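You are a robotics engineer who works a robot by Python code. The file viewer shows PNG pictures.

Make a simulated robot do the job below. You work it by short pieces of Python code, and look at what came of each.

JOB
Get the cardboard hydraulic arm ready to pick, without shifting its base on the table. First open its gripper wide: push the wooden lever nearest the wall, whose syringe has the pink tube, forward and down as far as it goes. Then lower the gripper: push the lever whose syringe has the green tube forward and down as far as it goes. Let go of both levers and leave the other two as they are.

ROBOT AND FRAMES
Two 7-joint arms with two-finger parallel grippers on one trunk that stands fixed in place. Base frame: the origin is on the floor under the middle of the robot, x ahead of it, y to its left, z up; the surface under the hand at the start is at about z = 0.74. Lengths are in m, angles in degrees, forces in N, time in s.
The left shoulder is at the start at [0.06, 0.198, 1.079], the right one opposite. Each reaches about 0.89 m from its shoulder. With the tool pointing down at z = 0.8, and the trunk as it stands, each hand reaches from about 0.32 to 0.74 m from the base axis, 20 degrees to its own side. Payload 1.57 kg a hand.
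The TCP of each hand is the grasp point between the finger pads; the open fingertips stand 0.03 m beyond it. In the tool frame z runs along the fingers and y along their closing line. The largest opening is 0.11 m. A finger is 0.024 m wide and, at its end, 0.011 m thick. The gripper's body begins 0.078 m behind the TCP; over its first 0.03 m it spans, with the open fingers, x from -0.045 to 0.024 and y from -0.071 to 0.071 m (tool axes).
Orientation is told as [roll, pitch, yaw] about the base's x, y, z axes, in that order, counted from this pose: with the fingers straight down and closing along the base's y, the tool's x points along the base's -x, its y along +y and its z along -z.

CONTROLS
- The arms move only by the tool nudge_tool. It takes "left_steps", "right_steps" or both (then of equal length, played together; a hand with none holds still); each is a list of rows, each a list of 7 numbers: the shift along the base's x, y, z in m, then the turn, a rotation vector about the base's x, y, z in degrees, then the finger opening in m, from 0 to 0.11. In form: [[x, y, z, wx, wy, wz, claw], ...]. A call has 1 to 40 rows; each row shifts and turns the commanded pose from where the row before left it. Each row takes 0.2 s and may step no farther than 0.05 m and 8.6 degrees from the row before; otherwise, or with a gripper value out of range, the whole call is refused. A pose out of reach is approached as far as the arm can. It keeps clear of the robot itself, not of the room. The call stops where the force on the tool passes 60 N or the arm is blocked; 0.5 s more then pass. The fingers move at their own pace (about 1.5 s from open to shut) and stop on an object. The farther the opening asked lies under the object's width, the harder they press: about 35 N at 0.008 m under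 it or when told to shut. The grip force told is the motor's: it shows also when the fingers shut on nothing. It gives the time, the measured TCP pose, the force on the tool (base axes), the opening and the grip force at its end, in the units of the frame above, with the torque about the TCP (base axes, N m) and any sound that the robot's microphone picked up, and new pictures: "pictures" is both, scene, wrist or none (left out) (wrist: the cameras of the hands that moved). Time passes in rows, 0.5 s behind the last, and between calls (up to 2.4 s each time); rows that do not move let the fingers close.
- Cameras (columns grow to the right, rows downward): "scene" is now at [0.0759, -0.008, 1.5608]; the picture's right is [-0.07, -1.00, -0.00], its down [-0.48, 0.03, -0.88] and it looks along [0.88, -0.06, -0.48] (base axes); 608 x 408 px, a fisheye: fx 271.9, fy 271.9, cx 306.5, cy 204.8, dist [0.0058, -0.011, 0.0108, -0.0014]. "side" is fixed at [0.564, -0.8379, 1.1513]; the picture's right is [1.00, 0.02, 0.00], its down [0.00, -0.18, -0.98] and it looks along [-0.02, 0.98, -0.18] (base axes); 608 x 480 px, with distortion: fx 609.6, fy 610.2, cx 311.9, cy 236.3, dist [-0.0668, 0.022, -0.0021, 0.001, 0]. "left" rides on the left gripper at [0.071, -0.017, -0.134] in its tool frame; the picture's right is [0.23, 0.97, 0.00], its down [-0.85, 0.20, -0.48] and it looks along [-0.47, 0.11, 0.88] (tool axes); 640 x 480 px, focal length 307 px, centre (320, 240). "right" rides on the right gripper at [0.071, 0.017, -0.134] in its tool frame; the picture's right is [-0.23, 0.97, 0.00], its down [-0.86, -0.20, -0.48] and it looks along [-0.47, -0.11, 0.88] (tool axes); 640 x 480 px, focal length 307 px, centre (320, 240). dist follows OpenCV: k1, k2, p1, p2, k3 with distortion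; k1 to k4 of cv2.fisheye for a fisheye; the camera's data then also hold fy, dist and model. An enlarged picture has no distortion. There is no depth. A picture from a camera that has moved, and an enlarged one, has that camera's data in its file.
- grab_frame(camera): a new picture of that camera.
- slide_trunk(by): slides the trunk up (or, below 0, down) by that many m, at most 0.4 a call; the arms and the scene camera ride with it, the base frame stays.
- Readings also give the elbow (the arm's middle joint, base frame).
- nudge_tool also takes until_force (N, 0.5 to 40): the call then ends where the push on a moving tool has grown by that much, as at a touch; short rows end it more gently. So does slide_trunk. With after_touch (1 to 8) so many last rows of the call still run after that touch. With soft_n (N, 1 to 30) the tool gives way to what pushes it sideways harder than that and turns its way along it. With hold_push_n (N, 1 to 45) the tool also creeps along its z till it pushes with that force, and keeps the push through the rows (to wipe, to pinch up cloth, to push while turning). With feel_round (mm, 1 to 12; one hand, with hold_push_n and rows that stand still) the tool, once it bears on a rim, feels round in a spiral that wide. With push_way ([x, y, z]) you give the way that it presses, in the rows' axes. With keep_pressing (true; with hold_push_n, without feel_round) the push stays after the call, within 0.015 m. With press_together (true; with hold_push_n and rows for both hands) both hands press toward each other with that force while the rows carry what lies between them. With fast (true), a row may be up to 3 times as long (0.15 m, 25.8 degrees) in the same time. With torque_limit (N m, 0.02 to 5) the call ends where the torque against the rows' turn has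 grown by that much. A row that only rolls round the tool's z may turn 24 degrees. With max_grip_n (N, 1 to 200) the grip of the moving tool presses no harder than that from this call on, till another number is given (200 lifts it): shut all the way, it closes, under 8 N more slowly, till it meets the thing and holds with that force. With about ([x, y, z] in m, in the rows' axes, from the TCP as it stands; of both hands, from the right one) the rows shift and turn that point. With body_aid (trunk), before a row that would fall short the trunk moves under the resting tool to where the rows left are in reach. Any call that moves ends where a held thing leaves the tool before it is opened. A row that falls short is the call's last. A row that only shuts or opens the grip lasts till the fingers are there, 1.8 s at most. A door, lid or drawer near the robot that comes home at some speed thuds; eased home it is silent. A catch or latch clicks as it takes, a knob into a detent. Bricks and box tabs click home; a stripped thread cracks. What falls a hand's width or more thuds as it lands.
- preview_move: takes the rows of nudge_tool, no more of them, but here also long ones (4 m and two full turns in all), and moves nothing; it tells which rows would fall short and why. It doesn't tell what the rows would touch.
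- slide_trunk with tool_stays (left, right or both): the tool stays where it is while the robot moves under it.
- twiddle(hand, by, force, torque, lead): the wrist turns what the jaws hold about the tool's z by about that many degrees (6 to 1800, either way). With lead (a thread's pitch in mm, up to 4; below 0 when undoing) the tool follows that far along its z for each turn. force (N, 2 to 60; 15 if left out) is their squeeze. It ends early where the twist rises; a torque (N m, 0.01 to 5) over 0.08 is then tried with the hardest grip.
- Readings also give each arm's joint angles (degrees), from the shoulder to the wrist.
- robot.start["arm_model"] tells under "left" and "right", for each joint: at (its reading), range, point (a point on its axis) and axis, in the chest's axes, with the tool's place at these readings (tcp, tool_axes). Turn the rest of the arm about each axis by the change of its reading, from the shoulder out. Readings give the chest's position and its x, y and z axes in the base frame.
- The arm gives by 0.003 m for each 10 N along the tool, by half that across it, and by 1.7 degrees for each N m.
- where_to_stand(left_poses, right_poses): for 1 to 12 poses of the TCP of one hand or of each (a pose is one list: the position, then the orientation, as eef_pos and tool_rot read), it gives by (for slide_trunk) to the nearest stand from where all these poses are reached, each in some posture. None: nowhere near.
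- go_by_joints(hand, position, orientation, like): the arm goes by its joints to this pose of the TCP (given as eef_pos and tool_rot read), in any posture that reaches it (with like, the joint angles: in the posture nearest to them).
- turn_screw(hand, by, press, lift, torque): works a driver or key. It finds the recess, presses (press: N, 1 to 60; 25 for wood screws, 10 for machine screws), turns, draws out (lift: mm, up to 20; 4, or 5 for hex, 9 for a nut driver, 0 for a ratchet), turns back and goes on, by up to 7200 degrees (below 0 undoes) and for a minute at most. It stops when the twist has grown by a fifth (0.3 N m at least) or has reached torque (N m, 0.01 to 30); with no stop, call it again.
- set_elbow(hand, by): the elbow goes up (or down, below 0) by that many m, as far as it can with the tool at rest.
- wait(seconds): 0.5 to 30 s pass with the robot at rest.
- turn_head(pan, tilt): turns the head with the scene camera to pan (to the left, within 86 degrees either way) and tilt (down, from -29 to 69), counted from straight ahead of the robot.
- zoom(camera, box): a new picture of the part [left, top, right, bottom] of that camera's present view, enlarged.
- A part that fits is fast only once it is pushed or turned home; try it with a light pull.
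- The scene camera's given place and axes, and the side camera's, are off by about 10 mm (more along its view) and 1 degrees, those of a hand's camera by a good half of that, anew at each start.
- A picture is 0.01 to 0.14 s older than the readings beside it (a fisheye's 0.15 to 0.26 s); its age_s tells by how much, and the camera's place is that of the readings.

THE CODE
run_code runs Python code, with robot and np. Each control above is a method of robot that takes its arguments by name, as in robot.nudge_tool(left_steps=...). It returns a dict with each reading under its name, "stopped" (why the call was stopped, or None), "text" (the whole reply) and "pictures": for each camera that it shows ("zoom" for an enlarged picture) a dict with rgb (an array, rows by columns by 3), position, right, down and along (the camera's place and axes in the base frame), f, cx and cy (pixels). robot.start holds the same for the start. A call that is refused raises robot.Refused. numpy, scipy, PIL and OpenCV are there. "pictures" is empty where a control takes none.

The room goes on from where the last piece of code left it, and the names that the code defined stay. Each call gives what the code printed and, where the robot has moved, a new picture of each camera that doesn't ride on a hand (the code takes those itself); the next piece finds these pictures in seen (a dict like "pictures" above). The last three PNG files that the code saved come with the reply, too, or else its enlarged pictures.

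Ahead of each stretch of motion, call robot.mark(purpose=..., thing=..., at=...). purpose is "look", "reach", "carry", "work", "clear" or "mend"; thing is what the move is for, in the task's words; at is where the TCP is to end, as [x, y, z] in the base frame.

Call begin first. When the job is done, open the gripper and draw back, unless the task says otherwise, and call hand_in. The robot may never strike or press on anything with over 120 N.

Request:
begin()

```text
The code runs in /workdir/runs/start0.
t: 0.0
left_eef_pos: [0.4566, 0.0819, 1.0304]
left_tool_rot: [0.1, 0.1, -0.1]
left_force: [0.1, -0.2, -0.2]
left_torque: [-0.01, 0.0, -0.02]
left_opening: 0.1096
left_grasp_force: 0.1
left_joint angles: [-27.9, 17.2, -4.3, 103.5, -18.3, 68.7, 31.9]
left_elbow: [0.1705, 0.2427, 1.3605]
right_eef_pos: [0.3839, -0.2596, 1.1033]
right_tool_rot: [0.0, 0.1, 0.1]
right_force: [0.1, -0.4, 0.1]
right_torque: [0.01, 0.03, 0.02]
right_opening: 0.1099
right_grasp_force: 0.2
right_joint angles: [33.2, -10.9, 34.7, 111.2, -14.1, 78.6, 3.9]
right_elbow: [0.0459, -0.2739, 1.3792]
trunk travel left (down, up): [-0.527, 0.063]
chest position: [0.0016, 0.0004, 1.0787]
chest axes: [[1.0, 0.0004, -0.0011], [-0.0004, 1.0, 0.0004], [0.0011, -0.0004, 1.0]]
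head pan, tilt: [-4.1, 28.4]
at 0 s; pictures: scene, side
```

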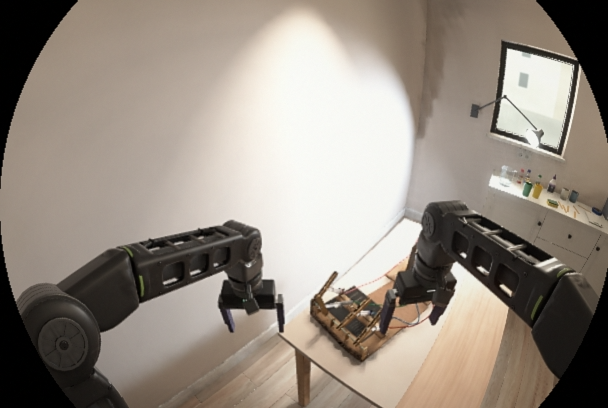

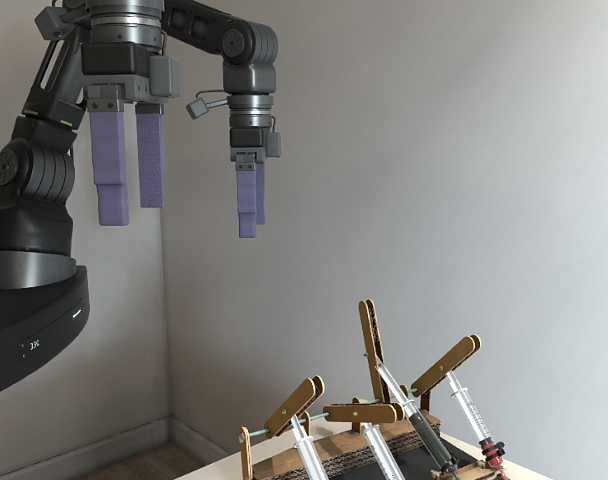

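```python
from PIL import Image
import json
def save(p,name):
    Image.fromarray(np.asarray(p['rgb']).astype(np.uint8)).save(name)
print(robot.start.keys())
for k,v in robot.start['pictures'].items():
    print(k,{a:b for a,b in v.items() if a!='rgb'})
z1=robot.zoom(camera='scene',box=[290,250,440,380])
z2=robot.zoom(camera='side',box=[220,280,520,480])
r=robot.grab_frame(camera='right'); l=robot.grab_frame(camera='left')
print(z1['text']);print(z2['text']);print(r['text'])
save(z1['pictures']['zoom'],'z1.png');save(z2['pictures']['zoom'],'z2.png');save(r['pictures']['right'],'r.png')
Image.fromarray(l['pictures']['left']['rgb']).save('l.jpg')
```

```text
dict_keys(['stopped', 'text', 't', 'left_eef_pos', 'left_tool_rot', 'left_force', 'left_torque', 'left_opening', 'left_grasp_force', 'left_joint angles', 'left_elbow', 'right_eef_pos', 'right_tool_rot', 'right_force', 'right_torque', 'right_opening', 'right_grasp_force', 'right_joint angles', 'right_elbow', 'trunk travel left (down, up)', 'chest position', 'chest axes', 'head pan, tilt', 'pictures', 'arm_model'])
scene {'position': array([ 0.0759, -0.008 ,  1.5608]), 'right': array([-7.180e-02, -9.974e-01, -3.000e-04]), 'down': array([-0.4759,  0.0345, -0.8788]), 'along': array([ 0.8766, -0.0629, -0.4771]), 'f': 271.9, 'cx': 306.5, 'cy': 204.8, 'fy': 271.9, 'dist': array([ 0.0058, -0.011 ,  0.0108, -0.0014]), 'model': 'fisheye', 'age_s': 0.202}
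right {'position': array([ 0.3126, -0.2419,  1.2371]), 'right': array([ 0.2268,  0.9739, -0.0017]), 'down': array([ 0.8566, -0.1987,  0.4763]), 'along': array([ 0.4635, -0.1095, -0.8794]), 'f': 307.1, 'cx': 320.0, 'cy': 240.0, 'age_s': 0.105}
left {'position': array([0.3845, 0.0637, 1.1655]), 'right': array([-0.2284,  0.9736,  0.001 ]), 'down': array([0.8553, 0.2002, 0.4779]), 'along': array([ 0.4651,  0.1099, -0.8784]), 'f': 307.1, 'cx': 320.0, 'cy': 240.0, 'age_s': 0.115}
side {'position': array([ 0.564 , -0.8379,  1.1513]), 'right': array([0.9998, 0.0198, 0.    ]), 'down': array([ 0.0036, -0.1814, -0.9834]), 'along': array([-0.0195,  0.9832, -0.1814]), 'f': 609.6, 'cx': 311.9, 'cy': 236.3, 'fy': 610.2, 'dist': array([-0.0668,  0.022 , -0.0021,  0.001 ,  0.    ]), 'model': 'radial', 'age_s': 0.102}
3.17 times; it has an f, cx and cy of its own
1.99 times; it has an f, cx and cy of its own
taken
at 0 s; pictures: z1.png, z2.png, r.png
```

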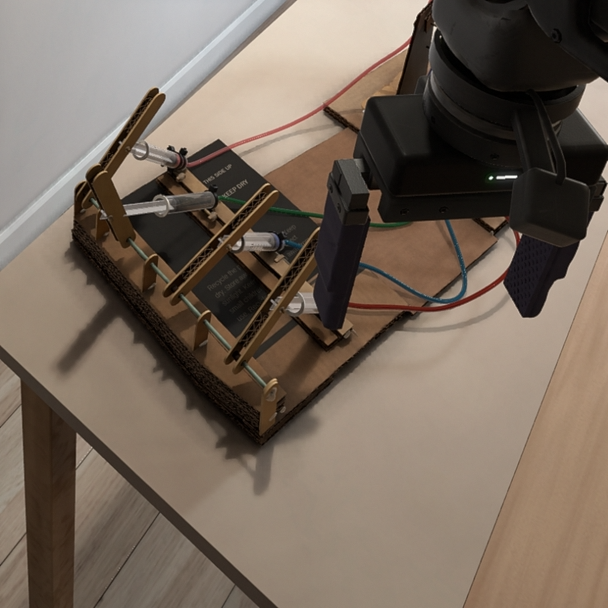

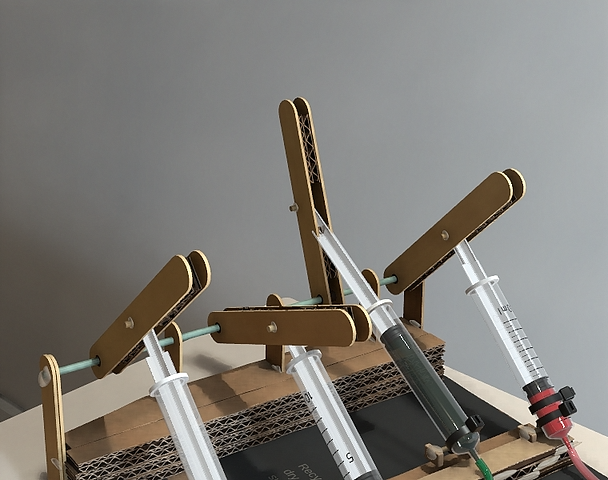

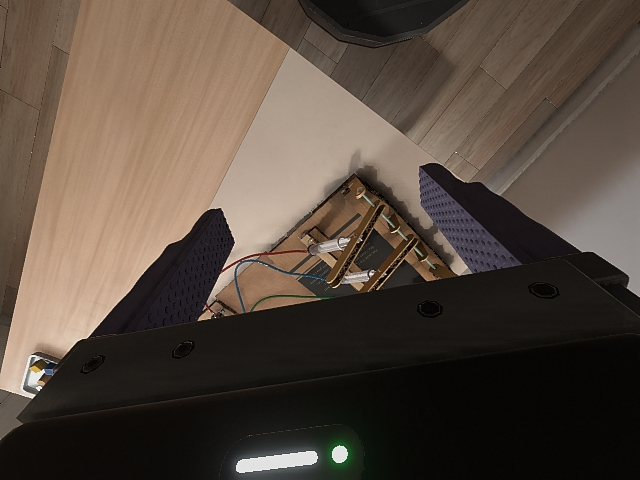

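```python
z3=robot.zoom(camera='scene',box=[300,262,380,342])
z4=robot.zoom(camera='side',box=[340,290,500,450])
save(z3['pictures']['zoom'],'z3.png');save(z4['pictures']['zoom'],'z4.png');save(l['pictures']['left'],'l.png')
for z in (z1,z2,z3,z4):
    p=z['pictures']['zoom'];print(p['rgb'].shape,{a:b for a,b in p.items() if a!='rgb'})
```

```text
(608, 608, 3) {'position': array([ 0.0759, -0.008 ,  1.5608]), 'right': array([-7.180e-02, -9.974e-01, -3.000e-04]), 'down': array([-0.4759,  0.0345, -0.8788]), 'along': array([ 0.8766, -0.0629, -0.4771]), 'f': 861.8, 'cx': 60.8, 'cy': -127.5, 'age_s': 0.202}
(480, 608, 3) {'position': array([ 0.564 , -0.8379,  1.1513]), 'right': array([0.9998, 0.0198, 0.    ]), 'down': array([ 0.0036, -0.1814, -0.9834]), 'along': array([-0.0195,  0.9832, -0.1814]), 'f': 1214.9, 'cx': 185.8, 'cy': -28.6, 'age_s': 0.102}
(608, 608, 3) {'position': array([ 0.0759, -0.008 ,  1.5608]), 'right': array([-7.180e-02, -9.974e-01, -3.000e-04]), 'down': array([-0.4759,  0.0345, -0.8788]), 'along': array([ 0.8766, -0.0629, -0.4771]), 'f': 1717.8, 'cx': 65.0, 'cy': -366.9, 'age_s': 0.202}
(480, 608, 3) {'position': array([ 0.564 , -0.8379,  1.1513]), 'right': array([0.9998, 0.0198, 0.    ]), 'down': array([ 0.0036, -0.1814, -0.9834]), 'along': array([-0.0195,  0.9832, -0.1814]), 'f': 1791.8, 'cx': -17.9, 'cy': -157.9, 'age_s': 0.102}
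at 0 s; pictures: z3.png, z4.png, l.png
```

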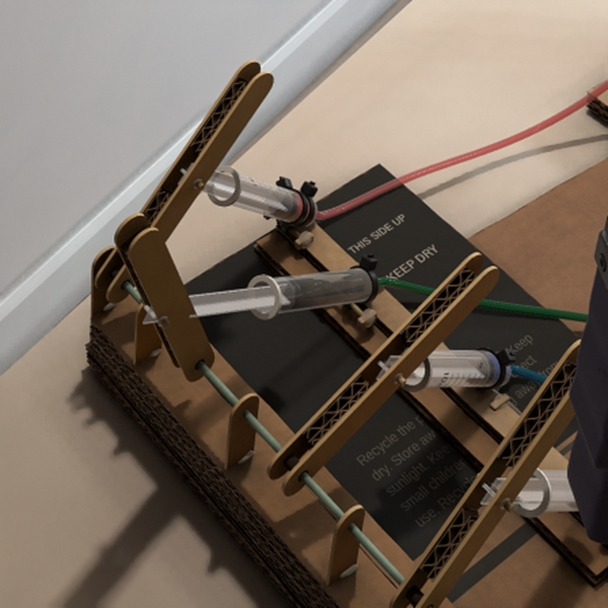

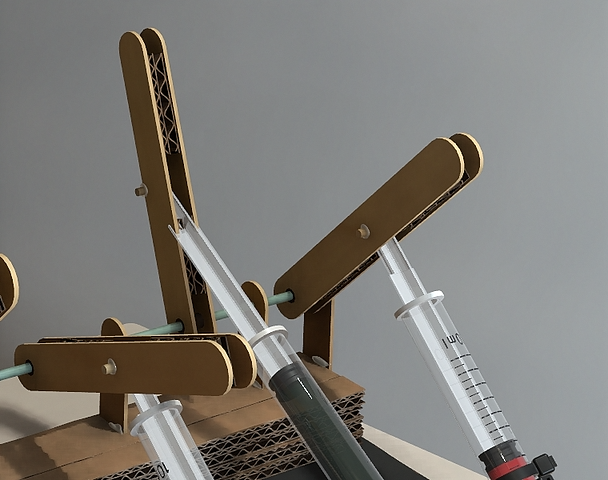

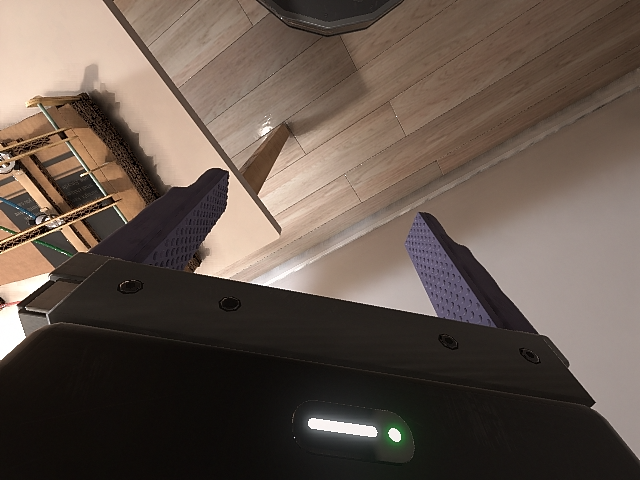

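```python
import cv2
def ray(p,uv):
    u,v=uv
    f=p['f'];fy=p.get('fy',f)
    if p.get('dist') is not None:
        K=np.array([[f,0,p['cx']],[0,fy,p['cy']],[0,0,1.]])
        pt=np.array([[[u,v]]],float)
        if p['model']=='fisheye': x,y=cv2.fisheye.undistortPoints(pt,K,np.array(p['dist']))[0,0]
        else: x,y=cv2.undistortPoints(pt,K,np.array(p['dist']))[0,0]
    else: x,y=(u-p['cx'])/f,(v-p['cy'])/fy
    d=np.array(p['along'])+x*np.array(p['right'])+y*np.array(p['down'])
    return np.array(p['position']),d/np.linalg.norm(d)
def tri(*obs):
    A=np.zeros((3,3));b=np.zeros(3);R=[ray(*o) for o in obs]
    for o,d in R:
        M=np.eye(3)-np.outer(d,d);A+=M;b+=M@o
    X=np.linalg.solve(A,b)
    return X,[float(np.linalg.norm(np.cross(X-o,d))) for o,d in R]
def proj(p,X):
    X=np.asarray(X)-p['position'];c=np.array([X@p['right'],X@p['down'],X@p['along']])
    f=p['f'];fy=p.get('fy',f)
    if p.get('dist') is not None:
        K=np.array([[f,0,p['cx']],[0,fy,p['cy']],[0,0,1.]])
        if p['model']=='fisheye': return cv2.fisheye.projectPoints(c.reshape(1,1,3),np.zeros(3),np.zeros(3),K,np.array(p['dist']))[0].ravel()
        return cv2.projectPoints(c.reshape(1,1,3),np.zeros(3),np.zeros(3),K,np.array(p['dist']))[0].ravel()
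    return np.array([p['cx']+f*c[0]/c[2],p['cy']+fy*c[1]/c[2]])
def onz(p,uv,z):
    o,d=ray(p,uv);return o+d*(z-o[2])/d[2]
np.set_printoptions(precision=4,suppress=True)
Z1,Z2,Z3,Z4=[z['pictures']['zoom'] for z in (z1,z2,z3,z4)]
R0=r['pictures']['right'];L0=l['pictures']['left']
pts={'pink pin':[(Z3,(199,185)),(Z4,(363,232))],
'pink tip near':[(Z3,(268,74)),(Z4,(458,146))],
'pink tip far':[(Z3,(256,63)),(Z4,(477,141))],
'pink axle':[(Z3,(125,286)),(Z4,(292,296))],
'green axle':[(Z3,(200,365)),(Z4,(181,327))],
'green tip near':[(Z3,(143,230)),(Z4,(129,32))],
'green tip far':[(Z3,(128,216)),(Z4,(150,28))],
'green pin':[(Z3,(165,322)),(Z4,(139,191))],
'blue axle':[(Z3,(304,477)),(Z4,(29,368))],
'blue pin':[(Z3,(402,383)),(Z4,(108,368))],
'blue tip near':[(Z3,(496,270)),(Z4,(233,367))],
'red pin':[(Z3,(507,506)),(Z2,(128,324))],
'axle end':[(Z1,(273,389)),(Z2,(44,376))],
'red axle':[(Z1,(243,364)),(Z2,(97,361))],
}
P={}
for k,o in pts.items():
    P[k],e=tri(*o);print(k,P[k],np.round(e,4))
z5=robot.zoom(camera='side',box=[70,90,290,260])
z6=robot.zoom(camera='scene',box=[205,265,305,345])
z7=robot.zoom(camera='scene',box=[365,255,465,345])
Z5,Z6,Z7=[z['pictures']['zoom'] for z in (z5,z6,z7)]
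save(Z5,'z5.png');save(Z6,'z6.png');save(Z7,'z7.png')
```

```text
pink pin [ 0.718  -0.1271  0.8638] [0.0124 0.0124]
pink tip near [ 0.7449 -0.1649  0.9151] [0.0113 0.0113]
pink tip far [ 0.7535 -0.1599  0.9153] [0.0112 0.0112]
pink axle [ 0.6962 -0.0869  0.8163] [0.0123 0.0123]
green axle [ 0.6444 -0.1201  0.8167] [0.0124 0.0124]
green tip near [ 0.6224 -0.0854  0.9377] [0.0129 0.0129]
green tip far [ 0.6317 -0.0793  0.9376] [0.0126 0.0126]
green pin [ 0.6273 -0.0986  0.8698] [0.0129 0.0129]
blue axle [ 0.5795 -0.1609  0.8171] [0.0121 0.0121]
blue pin [ 0.6079 -0.2119  0.843 ] [0.0115 0.0115]
blue tip near [ 0.6472 -0.2657  0.8711] [0.0114 0.0114]
red pin [ 0.5315 -0.2394  0.8579] [0.0117 0.0117]
axle end [ 0.4857 -0.2236  0.8192] [0.013 0.013]
red axle [ 0.5115 -0.2035  0.8171] [0.0117 0.0117]
at 0 s; pictures: z5.png, z6.png, z7.png
```

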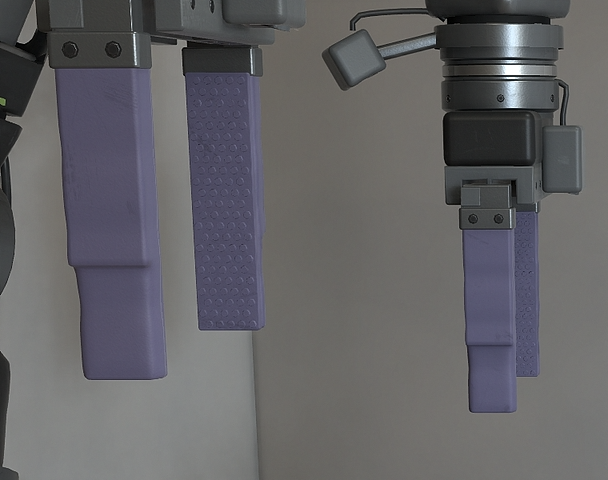

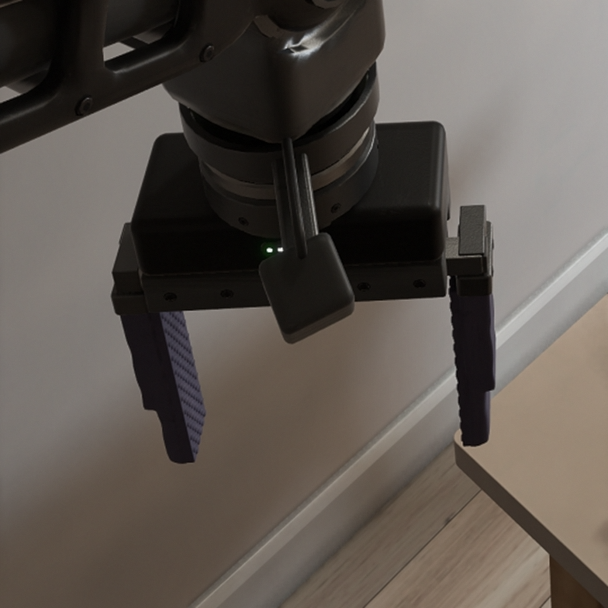

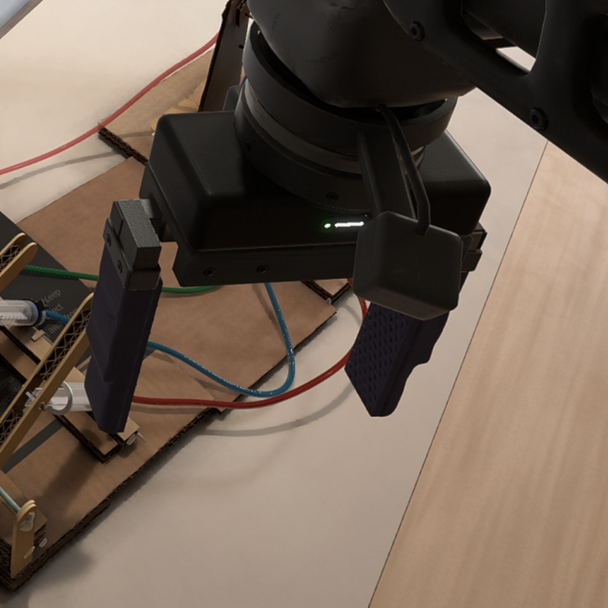

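```python
from scipy.spatial.transform import Rotation as Rot
from PIL import ImageDraw
T0=np.diag([-1.,1,-1])
def toolR(rpy): return Rot.from_euler('xyz',rpy,degrees=True).as_matrix()@T0
def tipcorners(pos,rpy,op):
    R=toolR(rpy);out={}
    for s in(1,-1):
        out[s]=[np.array(pos)+R@np.array([x,s*(op/2+y),0.03]) for x,y in((.012,0),(-.012,0),(-.012,.011),(.012,.011))]
    return out
S=robot.start
def overlay(p,name,st=S,hands=('left','right')):
    im=Image.fromarray(p['rgb']).copy();d=ImageDraw.Draw(im)
    for h in hands:
        for s,c in tipcorners(st[h+'_eef_pos'],st[h+'_tool_rot'],st[h+'_opening']).items():
            q=[tuple(proj(p,x)) for x in c];d.line(q+[q[0]],fill=(255,255,0));print(name,h,s,np.round(q,1).tolist())
    im.save(name)
overlay(Z5,'o5.png');overlay(Z6,'o6.png');overlay(Z7,'o7.png')
```

```text
o5.png left 1 [[499.7, 359.6], [539.9, 359.8], [541.7, 356.9], [501.9, 356.7]]
o5.png left -1 [[474.7, 391.4], [519.8, 391.7], [517.5, 395.3], [471.8, 395.1]]
o5.png right 1 [[202.2, 307.5], [264.1, 307.7], [271.3, 304.3], [210.4, 304.1]]
o5.png right -1 [[101.5, 349.2], [175.9, 349.5], [165.1, 354.6], [89.2, 354.3]]
o6.png left 1 [[198.0, 506.4], [208.6, 451.9], [182.2, 453.6], [170.6, 508.2]]
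o6.png left -1 [[467.4, 488.7], [468.6, 435.5], [494.4, 433.8], [494.1, 487.0]]
o6.png right 1 [[1110.3, 511.0], [1085.7, 448.4], [1056.6, 450.4], [1080.0, 513.2]]
o6.png right -1 [[1408.6, 489.2], [1372.6, 428.3], [1400.9, 426.3], [1438.0, 487.1]]
o7.png left 1 [[-607.5, 460.7], [-598.7, 415.6], [-620.6, 417.0], [-630.2, 462.2]]
o7.png left -1 [[-384.2, 446.1], [-383.2, 402.0], [-361.9, 400.6], [-362.1, 444.7]]
o7.png right 1 [[148.5, 464.6], [128.2, 412.7], [104.0, 414.4], [123.4, 466.4]]
o7.png right -1 [[395.8, 446.5], [365.9, 396.0], [389.3, 394.4], [420.1, 444.7]]
at 0 s; pictures: o5.png, o6.png, o7.png
```

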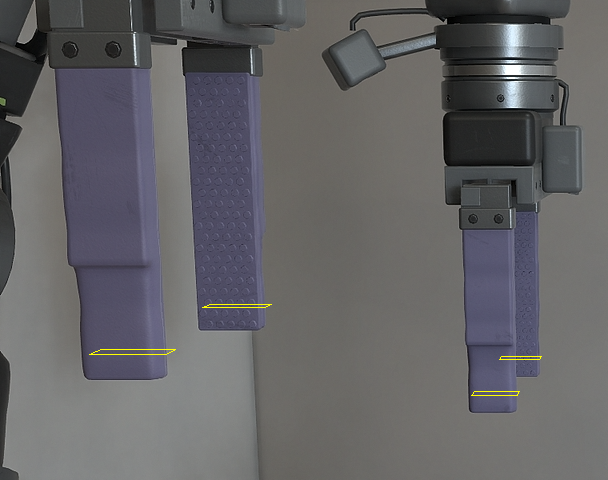

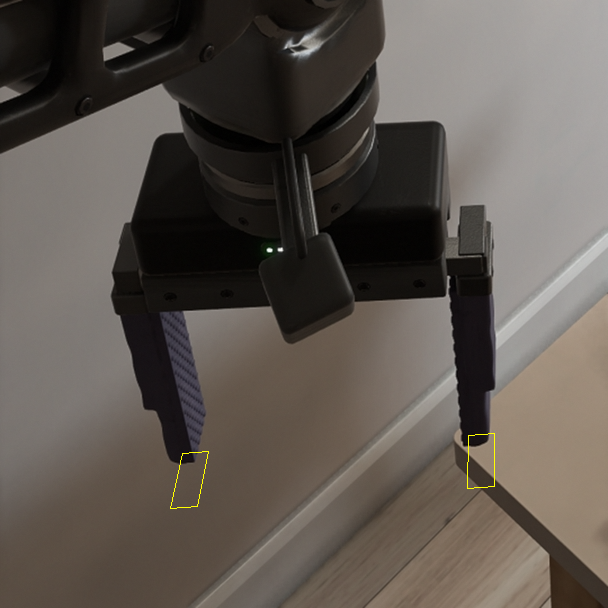

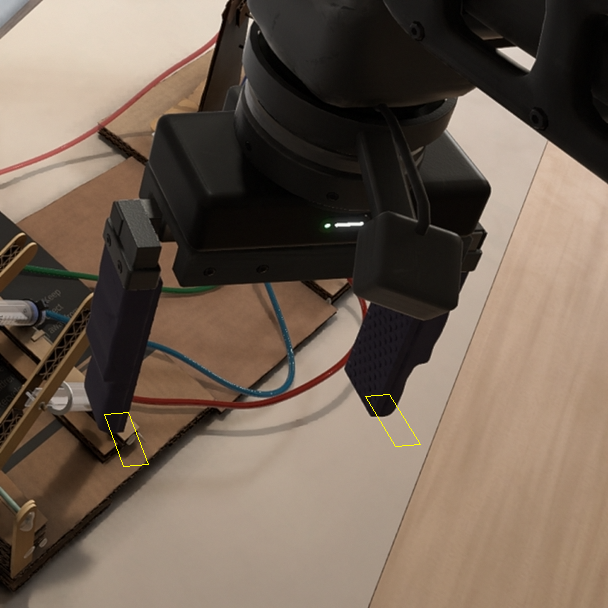

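```python
Z8=robot.zoom(camera='right',box=[290,160,470,295])['pictures']['zoom']
Z9=robot.zoom(camera='left',box=[0,80,240,260])['pictures']['zoom']
Z10=robot.zoom(camera='side',box=[230,360,390,480])['pictures']['zoom']
save(Z8,'z8.png');save(Z9,'z9.png');save(Z10,'z10.png')
```

```text
at 0 s; pictures: z8.png, z9.png, z10.png
```

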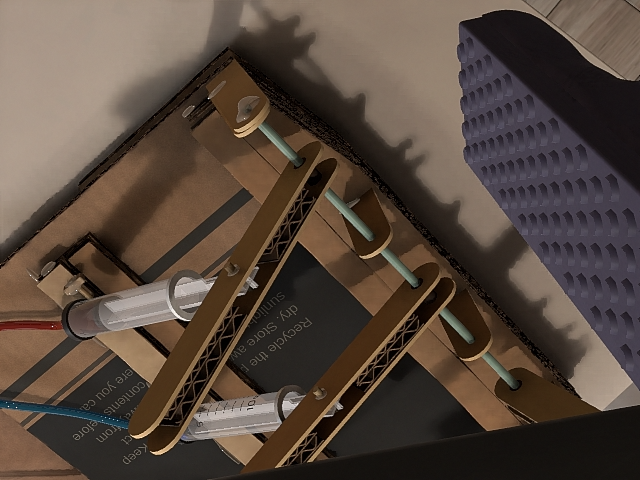

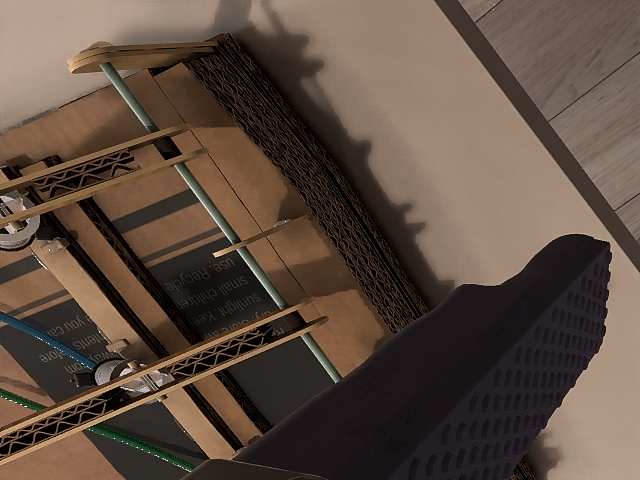

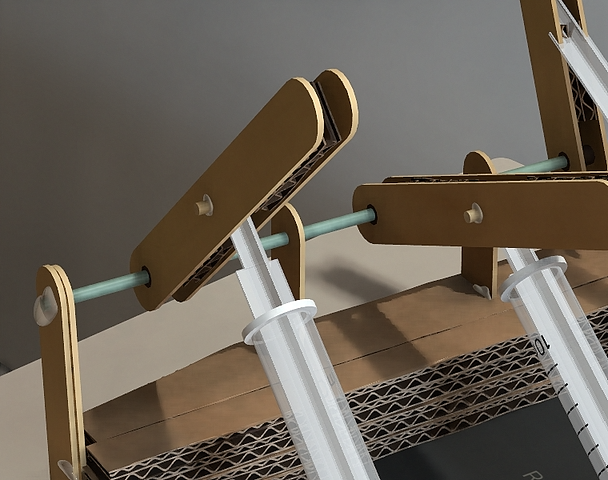

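```python
from scipy.optimize import least_squares
for p,c in ((Z1,'scene'),(Z3,'scene'),(Z6,'scene'),(Z7,'scene'),(Z2,'side'),(Z4,'side'),(Z5,'side'),(Z10,'side'),(Z8,'right'),(R0,'right'),(Z9,'left'),(L0,'left')): p['cam']=c
CAM={c:np.zeros(6) for c in('scene','side','left','right')}
def cor(p,c=None,C=None):
    x=(C or CAM)[c or p['cam']]
    M=np.array([p['right'],p['down'],p['along']]).T
    q=dict(p);q['position']=np.array(p['position'])+M@x[:3]
    M2=M@Rot.from_rotvec(x[3:]).as_matrix()
    q['right'],q['down'],q['along']=M2.T
    return q
TL=tipcorners(S['left_eef_pos'],S['left_tool_rot'],S['left_opening']);TR=tipcorners(S['right_eef_pos'],S['right_tool_rot'],S['right_opening'])
known=[((TR[-1][2]+TR[-1][3])/2,Z5,(120.5,380)),((TR[1][0]+TR[1][1])/2,Z5,(228.5,330.5)),((TL[-1][2]+TL[-1][3])/2,Z5,(491.5,412.5)),(TL[1][1],Z5,(537,377)),
((TL[1][0]+TL[1][3])/2,Z6,(181,463)),((TL[-1][0]+TL[-1][3])/2,Z6,(475,446)),((TR[1][0]+TR[1][3])/2,Z7,(114,433)),((TR[-1][0]+TR[-1][3])/2,Z7,(381,417))]
print(proj(R0,TR[1][0]),proj(R0,TR[-1][0]),proj(L0,TL[1][0]),proj(L0,TL[-1][0]))
known+=[(TR[1][0],R0,(419,165)),(TR[-1][0],R0,(221,207)),(TL[1][0],L0,(417,210)),(TL[-1][0],L0,(229,169))]
pts['red pin']=[(Z3,(507,506)),(Z10,(201,208)),(Z8,(231,268))]
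pts['red axle']=[(Z3,(402,581)),(Z10,(146,277)),(Z8,(300,162)),(Z9,(155,131))]
pts['blue axle']=[(Z3,(304,477)),]
del pts['blue axle']
pts['blue axle near']=[(Z3,(304,477)),(Z10,(372,214)),(Z8,(416,283)),(Z9,(285,308))]
pts['blue pin']=[(Z3,(402,383)),(Z10,(470,216)),(Z8,(318,394))]
pts['green axle']=[(Z3,(200,365)),(Z4,(181,327)),(Z8,(516,385))]
pts['axle end']=[(Z1,(273,389)),(Z10,(44,305)),(Z8,(247,107))]
def bundle():
    global CAM
    names=list(pts);cams=list(CAM)
    x0=np.concatenate([CAM[c] for c in cams]+[tri(*[(cor(p),uv) for p,uv in pts[k]])[0] for k in names])
    def res(x):
        C={c:x[6*i:6*i+6] for i,c in enumerate(cams)};X=x[6*len(cams):].reshape(-1,3);o=[]
        for c in cams:
            s=1 if c in('scene','side') else .55
            o+=list(C[c]/(s*np.array([.007,.007,.012,.012,.012,.012])))
        for Xk,p,uv in known: o+=list((proj(cor(p,C=C),Xk)-uv)/2.5)
        for k,Xk in zip(names,X):
            for p,uv in pts[k]: o+=list((proj(cor(p,C=C),Xk)-uv)/(4 if 'tip' in k else 2))
        return np.array(o)
    s=least_squares(res,x0,loss='soft_l1')
    CAM={c:s.x[6*i:6*i+6] for i,c in enumerate(cams)}
    for c in cams: print(c,CAM[c][:3],np.degrees(CAM[c][3:]))
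    for k,X in zip(names,s.x[6*len(cams):].reshape(-1,3)):
        P[k]=X;print(k,X,[np.round(proj(cor(p),X)-uv,1).tolist() for p,uv in pts[k]])
    print([np.round(proj(cor(p),X)-uv,1).tolist() for X,p,uv in known])
bundle()
```

```text
[411.6547 176.2636] [222.4128 218.2118] [417.1625 218.3151] [230.1734 176.4336]
scene [ 0.0024 -0.0008 -0.0092] [-0.966   0.0051 -0.4199]
side [ 0.0029 -0.0047 -0.0007] [ 0.2898 -0.0546  0.2513]
left [ 0.0019  0.0044 -0.0018] [ 0.0125 -0.7622  0.1787]
right [-0.003   0.0045  0.0057] [-0.2859  0.6273 -0.1085]
pink pin [ 0.71   -0.1293  0.864 ] [[-0.0, -0.1], [-0.0, 0.0]]
pink tip near [ 0.7377 -0.1677  0.9151] [[-0.2, -1.4], [-0.7, 0.7]]
pink tip far [ 0.7462 -0.1626  0.9153] [[-0.2, -1.7], [-0.8, 0.9]]
pink axle [ 0.6875 -0.0887  0.8168] [[-0.3, -1.3], [-0.8, 0.7]]
green axle [ 0.6356 -0.1218  0.8176] [[0.1, -0.5], [-0.5, 0.5], [0.3, 0.1]]
green tip near [ 0.6153 -0.0873  0.9385] [[0.4, 2.5], [1.8, -1.5]]
green tip far [ 0.6246 -0.0813  0.9384] [[0.3, 1.5], [1.1, -1.0]]
green pin [ 0.6192 -0.1003  0.8707] [[0.3, 1.3], [0.9, -0.7]]
blue pin [ 0.5994 -0.2137  0.8445] [[-0.1, -1.4], [0.2, -0.2], [-0.4, -2.0]]
blue tip near [ 0.6394 -0.2678  0.8722] [[-0.2, -0.9], [-0.6, 0.4]]
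red pin [ 0.5228 -0.2405  0.86  ] [[-0.1, 0.6], [0.5, -0.4], [-0.5, -0.2]]
axle end [ 0.4749 -0.2217  0.82  ] [[-1.9, 4.6], [-0.0, -0.3], [-0.7, 1.0]]
red axle [ 0.5032 -0.2038  0.8196] [[24.0, 28.7], [0.4, -0.7], [0.6, 0.8], [0.6, 1.0]]
blue axle near [ 0.571  -0.1616  0.8185] [[-1.9, -1.2], [0.1, 1.3], [1.9, 0.1], [-2.6, -2.0]]
[[-0.2, 0.2], [-0.9, -0.4], [-0.6, 0.8], [-0.4, -0.4], [2.3, -0.3], [-2.3, 0.2], [1.0, -0.5], [-0.8, -1.6], [-1.9, -0.7], [-0.2, 0.7], [0.4, 0.8], [2.9, 0.8]]
at 0 s; pictures: none, as the robot has not moved
```

```python
pts['red axle']=pts['red axle'][1:]
Z11=robot.zoom(camera='scene',box=[360,190,540,370])['pictures']['zoom'];Z11['cam']='scene'
Z12=robot.zoom(camera='side',box=[365,350,535,480])['pictures']['zoom'];Z12['cam']='side'
Z13=robot.zoom(camera='scene',box=[315,268,365,318])['pictures']['zoom'];Z13['cam']='scene'
save(Z11,'z11.png');save(Z12,'z12.png');save(Z13,'z13.png')
print(json.dumps(S['arm_model'],default=lambda a:np.asarray(a).tolist()))
```

```text
{"left": {"at": [-27.88, 17.24, -4.27, 103.48, -18.33, 68.67, 31.86], "range": [[-129.0, 129.0], [-84.0, 118.0], [-147.0, 147.0], [2.0, 147.0], [-164.0, 164.0], [-81.0, 81.0], [-172.0, 172.0]], "point": [[0.0589, 0.1438, -0.1503], [0.0588, 0.1988, 0.0002], [0.0829, 0.2171, 0.0875], [0.1707, 0.2431, 0.286], [0.2722, 0.1935, 0.2791], [0.4526, 0.0816, 0.1965], [0.4527, 0.0816, 0.1265]], "axis": [[-0.0011, 0.3432, 0.9393], [0.468, 0.8302, -0.3028], [-0.2609, -0.1976, -0.9449], [0.4039, 0.8667, -0.2928], [-0.7919, 0.4915, 0.3625], [0.5274, 0.8496, 0.0003], [-0.0013, 0.0004, 1.0]], "slides": [false, false, false, false, false, false, false], "tcp": [0.4529, 0.0815, -0.0465], "tool_axes": [[-1.0, -0.0004, -0.0013], [-0.0004, 1.0, -0.0004], [0.0013, -0.0004, -1.0]]}, "right": {"at": [33.15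, -10.95, 34.69, 111.16, -14.14, 78.63, 3.88], "range": [[-129.0, 129.0], [-84.0, 118.0], [-147.0, 147.0], [2.0, 147.0], [-164.0, 164.0], [-81.0, 81.0], [-172.0, 172.0]], "point": [[0.0589, -0.1431, -0.1502], [0.0588, -0.198, 0.0004], [0.044, -0.2201, 0.0889], [0.0451, -0.2723, 0.3011], [0.1574, -0.2734, 0.3144], [0.3802, -0.2582, 0.2696], [0.3803, -0.2582, 0.1996]], "axis": [[0.0011, 0.3426, -0.9395], [0.5466, 0.7866, 0.2874], [-0.1601, -0.2388, 0.9578], [-0.0185, 0.9709, 0.2389], [0.9782, 0.067, -0.1966], [-0.0685, 0.9977, -0.0006], [0.0006, -0.0006, -1.0]], "slides": [false, false, false, false, false, false, false], "tcp": [0.3804, -0.2583, 0.0266], "tool_axes": [[-1.0, -0.0008, -0.0006], [-0.0008, 1.0, -0.0006], [0.0006, -0.0006, -1.0]]}}
at 0 s; pictures: z11.png, z12.png, z13.png
```

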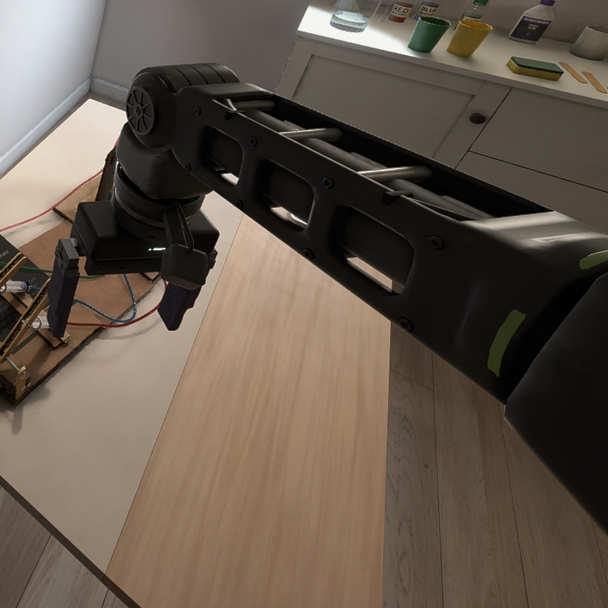

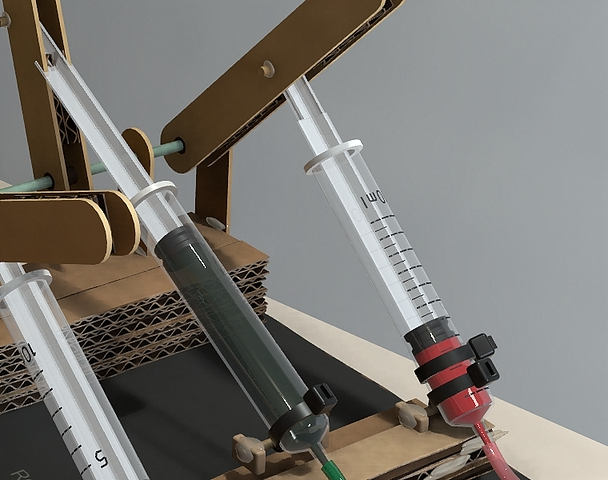

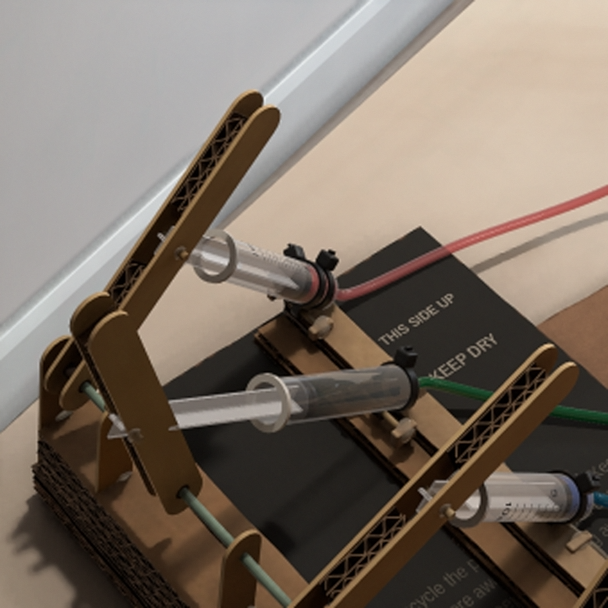

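```python
pts['green foot']=[(Z13,(399,437)),(Z12,(243,452))]
pts['pink foot']=[(Z13,(322,330)),(Z12,(406,416))]
pts['green flange']=[(Z13,(267,403)),(Z12,(152,191))]
pts['pink flange']=[(Z13,(212,256)),(Z12,(333,155))]
pts['green nozzle']=[(Z13,(423,381)),(Z12,(327,463))]
bundle()
A=np.array([P[k] for k in('red axle','blue axle near','green axle','pink axle')])
a=np.linalg.svd(A-A.mean(0))[2][0];a*=np.sign(a[0]);print(a);a[2]=0;a/=np.linalg.norm(a)
u=np.array([a[1],-a[0],0]);ez=np.array([0,0,1.]);O=P['green axle'].copy()
def loc(X): X=np.asarray(X);return np.array([(X-O)@u,(X-O)@a,X[2]])
def glob(uu,aa,z): X=O+uu*u+aa*a;X[2]=z;return X
print('yaw',np.degrees(np.arctan2(u[1],u[0])))
for k in P:
    q=loc(P[k]);print(k,q,'r',round(np.hypot(q[0],q[2]-O[2]),4),'ang',round(np.degrees(np.arctan2(q[2]-O[2],q[0])),1))
for k,p,uv,z in [('plate near corner',Z1,(261,443),.74),('plate near edge',Z1,(410,316),.745),('plate near far',Z1,(497,236),.745),('black corner',Z1,(220,139),.745),('arm plate corner',Z1,(323,108),.75),('table corner',Z6,(456,435),.74),('table wall edge',Z1,(293,0),.74),('table front',Z1,(275,606),.74),('wall foot',Z6,(400,495),0.0),('tower',Z1,(398,97),.76)]:
    X=onz(cor(p),uv,z);print(k,X,loc(X))
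```

```text
scene [ 0.0034 -0.0005 -0.009 ] [-0.9426 -0.0602 -0.371 ]
side [ 0.0049 -0.0047 -0.0037] [ 0.2684 -0.172   0.2634]
left [ 0.0018  0.0044 -0.0019] [ 0.0286 -0.7284  0.1904]
right [-0.0028  0.0045  0.0053] [-0.312   0.5567 -0.1783]
pink pin [ 0.7111 -0.1291  0.863 ] [[-0.0, -0.1], [-0.0, 0.0]]
pink tip near [ 0.739  -0.1675  0.9143] [[-0.2, -1.7], [-0.9, 0.9]]
pink tip far [ 0.7475 -0.1625  0.9145] [[-0.2, -2.0], [-1.0, 1.0]]
pink axle [ 0.6885 -0.0884  0.8157] [[-0.2, -1.0], [-0.7, 0.6]]
green axle [ 0.6364 -0.1216  0.8165] [[0.3, -0.1], [-0.3, 0.4], [0.5, 0.3]]
green tip near [ 0.616  -0.0872  0.9379] [[0.4, 2.5], [1.8, -1.5]]
green tip far [ 0.6253 -0.0811  0.9378] [[0.3, 1.5], [1.1, -1.0]]
green pin [ 0.6199 -0.1001  0.8699] [[0.3, 1.5], [1.1, -0.8]]
blue pin [ 0.6003 -0.2138  0.8435] [[0.3, -1.1], [0.3, -0.1], [-0.1, -1.9]]
blue tip near [ 0.6405 -0.2678  0.8711] [[-0.3, -1.1], [-0.6, 0.5]]
red pin [ 0.5234 -0.2406  0.8589] [[0.4, 1.1], [0.8, -0.4], [-0.1, -0.1]]
axle end [ 0.4753 -0.222   0.8189] [[-1.4, 5.2], [0.1, -0.3], [-0.7, 0.9]]
red axle [ 0.5033 -0.2045  0.8186] [[-0.7, -0.1], [-0.5, 0.3], [0.4, 0.6]]
blue axle near [ 0.5717 -0.1617  0.8176] [[-1.1, -0.6], [0.1, 1.0], [1.8, 0.3], [-1.8, -1.4]]
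green foot [ 0.6896 -0.2212  0.7732] [[0.2, 0.7], [0.5, -0.4]]
pink foot [ 0.7463 -0.1997  0.7732] [[0.2, 1.1], [0.6, -0.5]]
green flange [ 0.6671 -0.1581  0.8306] [[-0.5, -7.1], [-2.1, 1.4]]
pink flange [ 0.7316 -0.1457  0.8389] [[-0.0, -0.1], [-0.0, 0.0]]
green nozzle [ 0.7125 -0.236   0.7788] [[0.1, 0.3], [0.2, -0.2]]
[[0.2, 0.1], [-0.6, -0.3], [-0.5, 0.3], [-0.0, -0.8], [2.2, 0.2], [-2.3, 0.6], [1.2, -0.3], [-0.2, -1.5], [-2.0, -0.5], [0.1, 0.6], [0.2, 0.8], [2.9, 0.9]]
[ 0.8476  0.5304 -0.013 ]
yaw -57.9622291916801
pink pin [0.046  0.0593 0.863 ] r 0.0654 ang 45.3
pink tip near [0.0933 0.0626 0.9143] r 0.1351 ang 46.3
pink tip far [0.0936 0.0725 0.9145] r 0.1355 ang 46.3
pink axle [-0.0006  0.0617  0.8157] r 0.001 ang -125.6
green axle [0.     0.     0.8165] r 0.0 ang 0.0
green tip near [-0.04    0.001   0.9379] r 0.1279 ang 108.2
green tip far [-0.0403  0.012   0.9378] r 0.1278 ang 108.4
green pin [-0.027  -0.0025  0.8699] r 0.0598 ang 116.9
blue axle [ 0.0031 -0.0691  0.8171] r 0.0032 ang 11.3
blue pin [ 0.0589 -0.0795  0.8435] r 0.0648 ang 24.6
blue tip near [ 0.1261 -0.074   0.8711] r 0.1374 ang 23.4
red pin [ 0.0409 -0.1589  0.8589] r 0.0589 ang 46.1
axle end [-0.0004 -0.1899  0.8189] r 0.0024 ang 99.9
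red axle [-0.0004 -0.1567  0.8186] r 0.0021 ang 100.9
blue axle near [-0.0004 -0.0762  0.8176] r 0.0011 ang 111.0
green foot [ 0.1125 -0.0077  0.7732] r 0.1206 ang -21.1
pink foot [0.1244 0.0517 0.7732] r 0.1318 ang -19.2
green flange [0.0472 0.0066 0.8306] r 0.0493 ang 16.7
pink flange [0.0709 0.0679 0.8389] r 0.0743 ang 17.5
green nozzle [0.1373 0.0039 0.7788] r 0.1424 ang -15.4
plate near corner [ 0.4767 -0.2227  0.74  ] [ 0.0009 -0.189   0.74  ]
plate near edge [ 0.5832 -0.4051  0.745 ] [ 0.2121 -0.1955  0.745 ]
plate near far [ 0.6692 -0.5417  0.745 ] [ 0.3734 -0.195   0.745 ]
black corner [ 0.8287 -0.2663  0.745 ] [0.2246 0.0862 0.745 ]
arm plate corner [ 0.8679 -0.4106  0.75  ] [0.3678 0.0429 0.75  ]
table corner [0.6263 0.0472 0.74  ] [-0.1485  0.081   0.74  ]
table wall edge [ 1.1053 -0.4453  0.74  ] [0.5231 0.2258 0.74  ]
table front [ 0.3591 -0.2016  0.74  ] [-0.0794 -0.2775  0.74  ]
wall foot [1.0572 0.1605 0.    ] [-0.016   0.5064  0.    ]
tower [ 0.8712 -0.5101  0.76  ] [ 0.4539 -0.0071  0.76  ]
at 0 s; pictures: none, as the robot has not moved
```

```python
ZA=0.8165
def Rlean(lam):
    l=np.radians(lam);z=np.sin(l)*u-np.cos(l)*ez;x=-np.cos(l)*u-np.sin(l)*ez
    return np.array([x,a,z]).T
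def tcp_for(aa,r,th,off,lam,edge):
    # edge: +1 rear edge of the fingertip, -1 front edge
    t=np.radians(th);E=glob(r*np.cos(t)-off*np.sin(t),aa,ZA+r*np.sin(t)+off*np.cos(t))
    R=Rlean(lam);return E-R@np.array([edge*.012,0,.03]),R
def rows_from(p0,R0_,poses,claw):
    rows=[];p,R=np.array(p0),R0_
    for i,(q,Q) in enumerate(poses):
        w=np.degrees(Rot.from_matrix(Q@R.T).as_rotvec())
        rows.append([*map(float,q-p),*map(float,w),float(claw[i] if hasattr(claw,'__len__') else claw)]);p,R=q,Q
    return rows
def bez(ctrl,Ra,Rb,n,rot_end=1.0):
    out=[];w=Rot.from_matrix(Rb@Ra.T).as_rotvec()
    for i in range(1,n+1):
        t=i/n;s=t*t*(3-2*t);c=[np.array(x,float) for x in ctrl]
        while len(c)>1:c=[c[j]*(1-s)+c[j+1]*s for j in range(len(c)-1)]
        tr=min(1,t/rot_end);sr=tr*tr*(3-2*tr)
        out.append((c[0],Rot.from_rotvec(w*sr).as_matrix()@Ra))
    return out
AP=0.0675;AG=0.0065;LAM=48
pL=np.array(S['left_eef_pos']);RL=toolR(S['left_tool_rot'])
pre,Rp=tcp_for(AP,0.118,46.3,0.009+0.018,LAM,1)
path=bez([pL,glob(-0.15,0.05,1.04),glob(-0.01,AP,1.02),pre],RL,Rp,16,0.9)
push=[tcp_for(AP,0.118-0.006*i/10,46.3-24*i/10,0.009,LAM,1) for i in range(11)]
rows=rows_from(pL,RL,path+push,0)
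print(np.max(np.linalg.norm(np.array(rows)[:,:3],axis=1)),np.max(np.linalg.norm(np.array(rows)[:,3:6],axis=1)))
print(robot.preview_move(left_steps=rows)['text'])
g=[tcp_for(AG,0.112,th,0.009,LAM,-1) for th in(118,100,80,60,40,25)]
print(robot.preview_move(left_steps=rows_from(pL,RL,path+push+g,0))['text'])
print(pre,loc(pre))
for uv in[(220,335),(180,380),(150,347),(200,368),(260,393),(291,360),(270,285),(180,290),(135,400),(230,406),(320,310)]:
    X=onz(cor(Z7),uv,.745);print(uv,X,loc(X))
```

```text
0.03515500187625768 7.674280289290652
every row is in reach
every row is in reach
[ 0.719  -0.1263  0.9495] [0.0477 0.0675 0.9495]
(220, 335) [ 0.6485 -0.4357  0.745 ] [ 0.2726 -0.1564  0.745 ]
(180, 380) [ 0.6125 -0.3888  0.745 ] [ 0.2137 -0.162   0.745 ]
(150, 347) [ 0.6416 -0.3764  0.745 ] [ 0.2187 -0.1307  0.745 ]
(200, 368) [ 0.6214 -0.4081  0.745 ] [ 0.2349 -0.1647  0.745 ]
(260, 393) [ 0.5981 -0.4449  0.745 ] [ 0.2537 -0.204   0.745 ]
(291, 360) [ 0.6235 -0.4815  0.745 ] [ 0.2982 -0.2018  0.745 ]
(270, 285) [ 0.6916 -0.4969  0.745 ] [ 0.3473 -0.1523  0.745 ]
(180, 290) [ 0.6916 -0.4206  0.745 ] [ 0.2827 -0.1118  0.745 ]
(135, 400) [ 0.5986 -0.3486  0.745 ] [ 0.1723 -0.1524  0.745 ]
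(230, 406) [ 0.5893 -0.4177  0.745 ] [ 0.226 -0.197  0.745]
(320, 310) [ 0.6657 -0.5263  0.745 ] [ 0.3585 -0.1899  0.745 ]
at 0 s; pictures: scene, side
```

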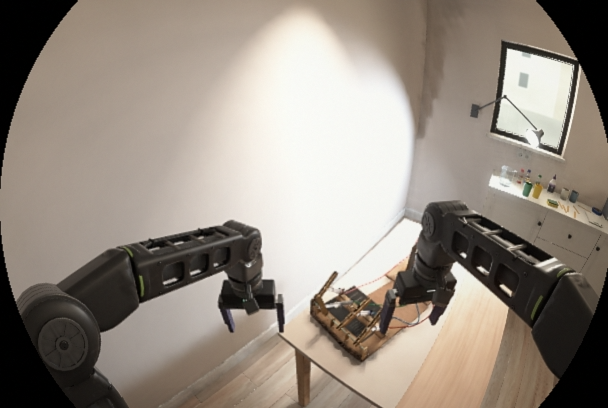

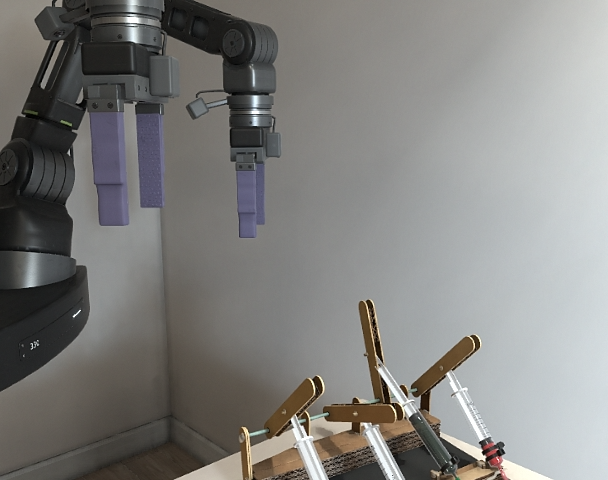

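```python
def boxd(q,lo,hi): return np.linalg.norm(np.maximum(0,np.maximum(np.array(lo)-q,q-np.array(hi))),axis=1).min()
def lever_pts(aa,th,L):
    t=np.radians(th);return np.array([glob(r*np.cos(t)-o*np.sin(t),aa+w,ZA+r*np.sin(t)+o*np.cos(t)) for r in np.linspace(0,L,20) for o in(-.009,.009) for w in(-.007,.007)])
def clear(pose,X,op=0,side=-1):
    p,R=pose;q=(X-p)@R
    return min(boxd(q,[-.013,-op/2-.018,-.078],[.013,op/2+.018,.03]),boxd(q,[-.045,-.071,-.2],[.032,.071,-.078]),np.linalg.norm(q-[.073,side*.017,-.142],axis=1).min()-.022)
G=lever_pts(AG,108.3,.128)
cl=[clear(x,G,0.11 if i<9 else 0.0) for i,x in enumerate(path+push)];print(np.round(cl,3))
if min(cl)>0.01:
    robot.mark(purpose='reach',thing='wooden lever nearest the wall, with the pink tube',at=pre.tolist())
    m=robot.nudge_tool(left_steps=rows_from(pL,RL,path,0.0),pictures='wrist');print(m['text'])
    L1=m['pictures']['left'];L1['cam']='left';save(L1,'l1.png')
    Za=robot.zoom(camera='side',box=[380,260,540,420])['pictures']['zoom'];Za['cam']='side';overlay(cor(Za),'za.png',m,('left',))
    Zb=robot.zoom(camera='left',box=[230,130,430,330])['pictures']['zoom'];Zb['cam']='left';save(Zb,'zb.png')
```

```text
[0.175 0.164 0.148 0.129 0.109 0.091 0.077 0.06  0.043 0.045 0.053 0.059
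 0.06  0.047 0.039 0.037 0.028 0.027 0.026 0.025 0.024 0.023 0.021 0.02
 0.018 0.016 0.014]
t: 4.2
left_eef_pos: [0.7167, -0.1268, 0.951]
left_tool_rot: [-0.3, -48.0, -57.3]
left_force: [0.3, 0.0, 1.0]
left_torque: [-0.03, -0.01, -0.01]
left_opening: 0.0
left_grasp_force: 27.0
left_joint angles: [-4.0, 62.1, 25.0, 63.0, -11.4, 28.8, -42.9]
left_elbow: [0.3441, 0.2035, 1.1976]
right_eef_pos: [0.3826, -0.2596, 1.1045]
right_tool_rot: [0.0, 0.2, 0.1]
right_force: [-1.1, -0.1, -0.4]
right_torque: [0.0, -0.02, -0.03]
right_opening: 0.1099
right_grasp_force: 0.1
right_joint angles: [33.1, -11.0, 34.6, 111.1, -14.1, 78.7, 3.8]
right_elbow: [0.0452, -0.2732, 1.3774]
left joints allow a turn about the tool's z of: [150.0, -250.0]
trunk travel left (down, up): [-0.527, 0.063]
chest position: [0.0021, -0.0014, 1.0788]
chest axes: [[1.0, 0.0, -0.0018], [0.0, 1.0, 0.0006], [0.0018, -0.0006, 1.0]]
head pan, tilt: [-4.1, 28.4]
za.png left 1 [[286.3, 192.9], [317.1, 160.8], [337.1, 156.4], [306.0, 188.4]]
za.png left -1 [[286.3, 192.9], [317.1, 160.8], [296.8, 165.2], [266.2, 197.5]]
at 4 s; pictures: scene, side, l1.png, za.png, zb.png
```

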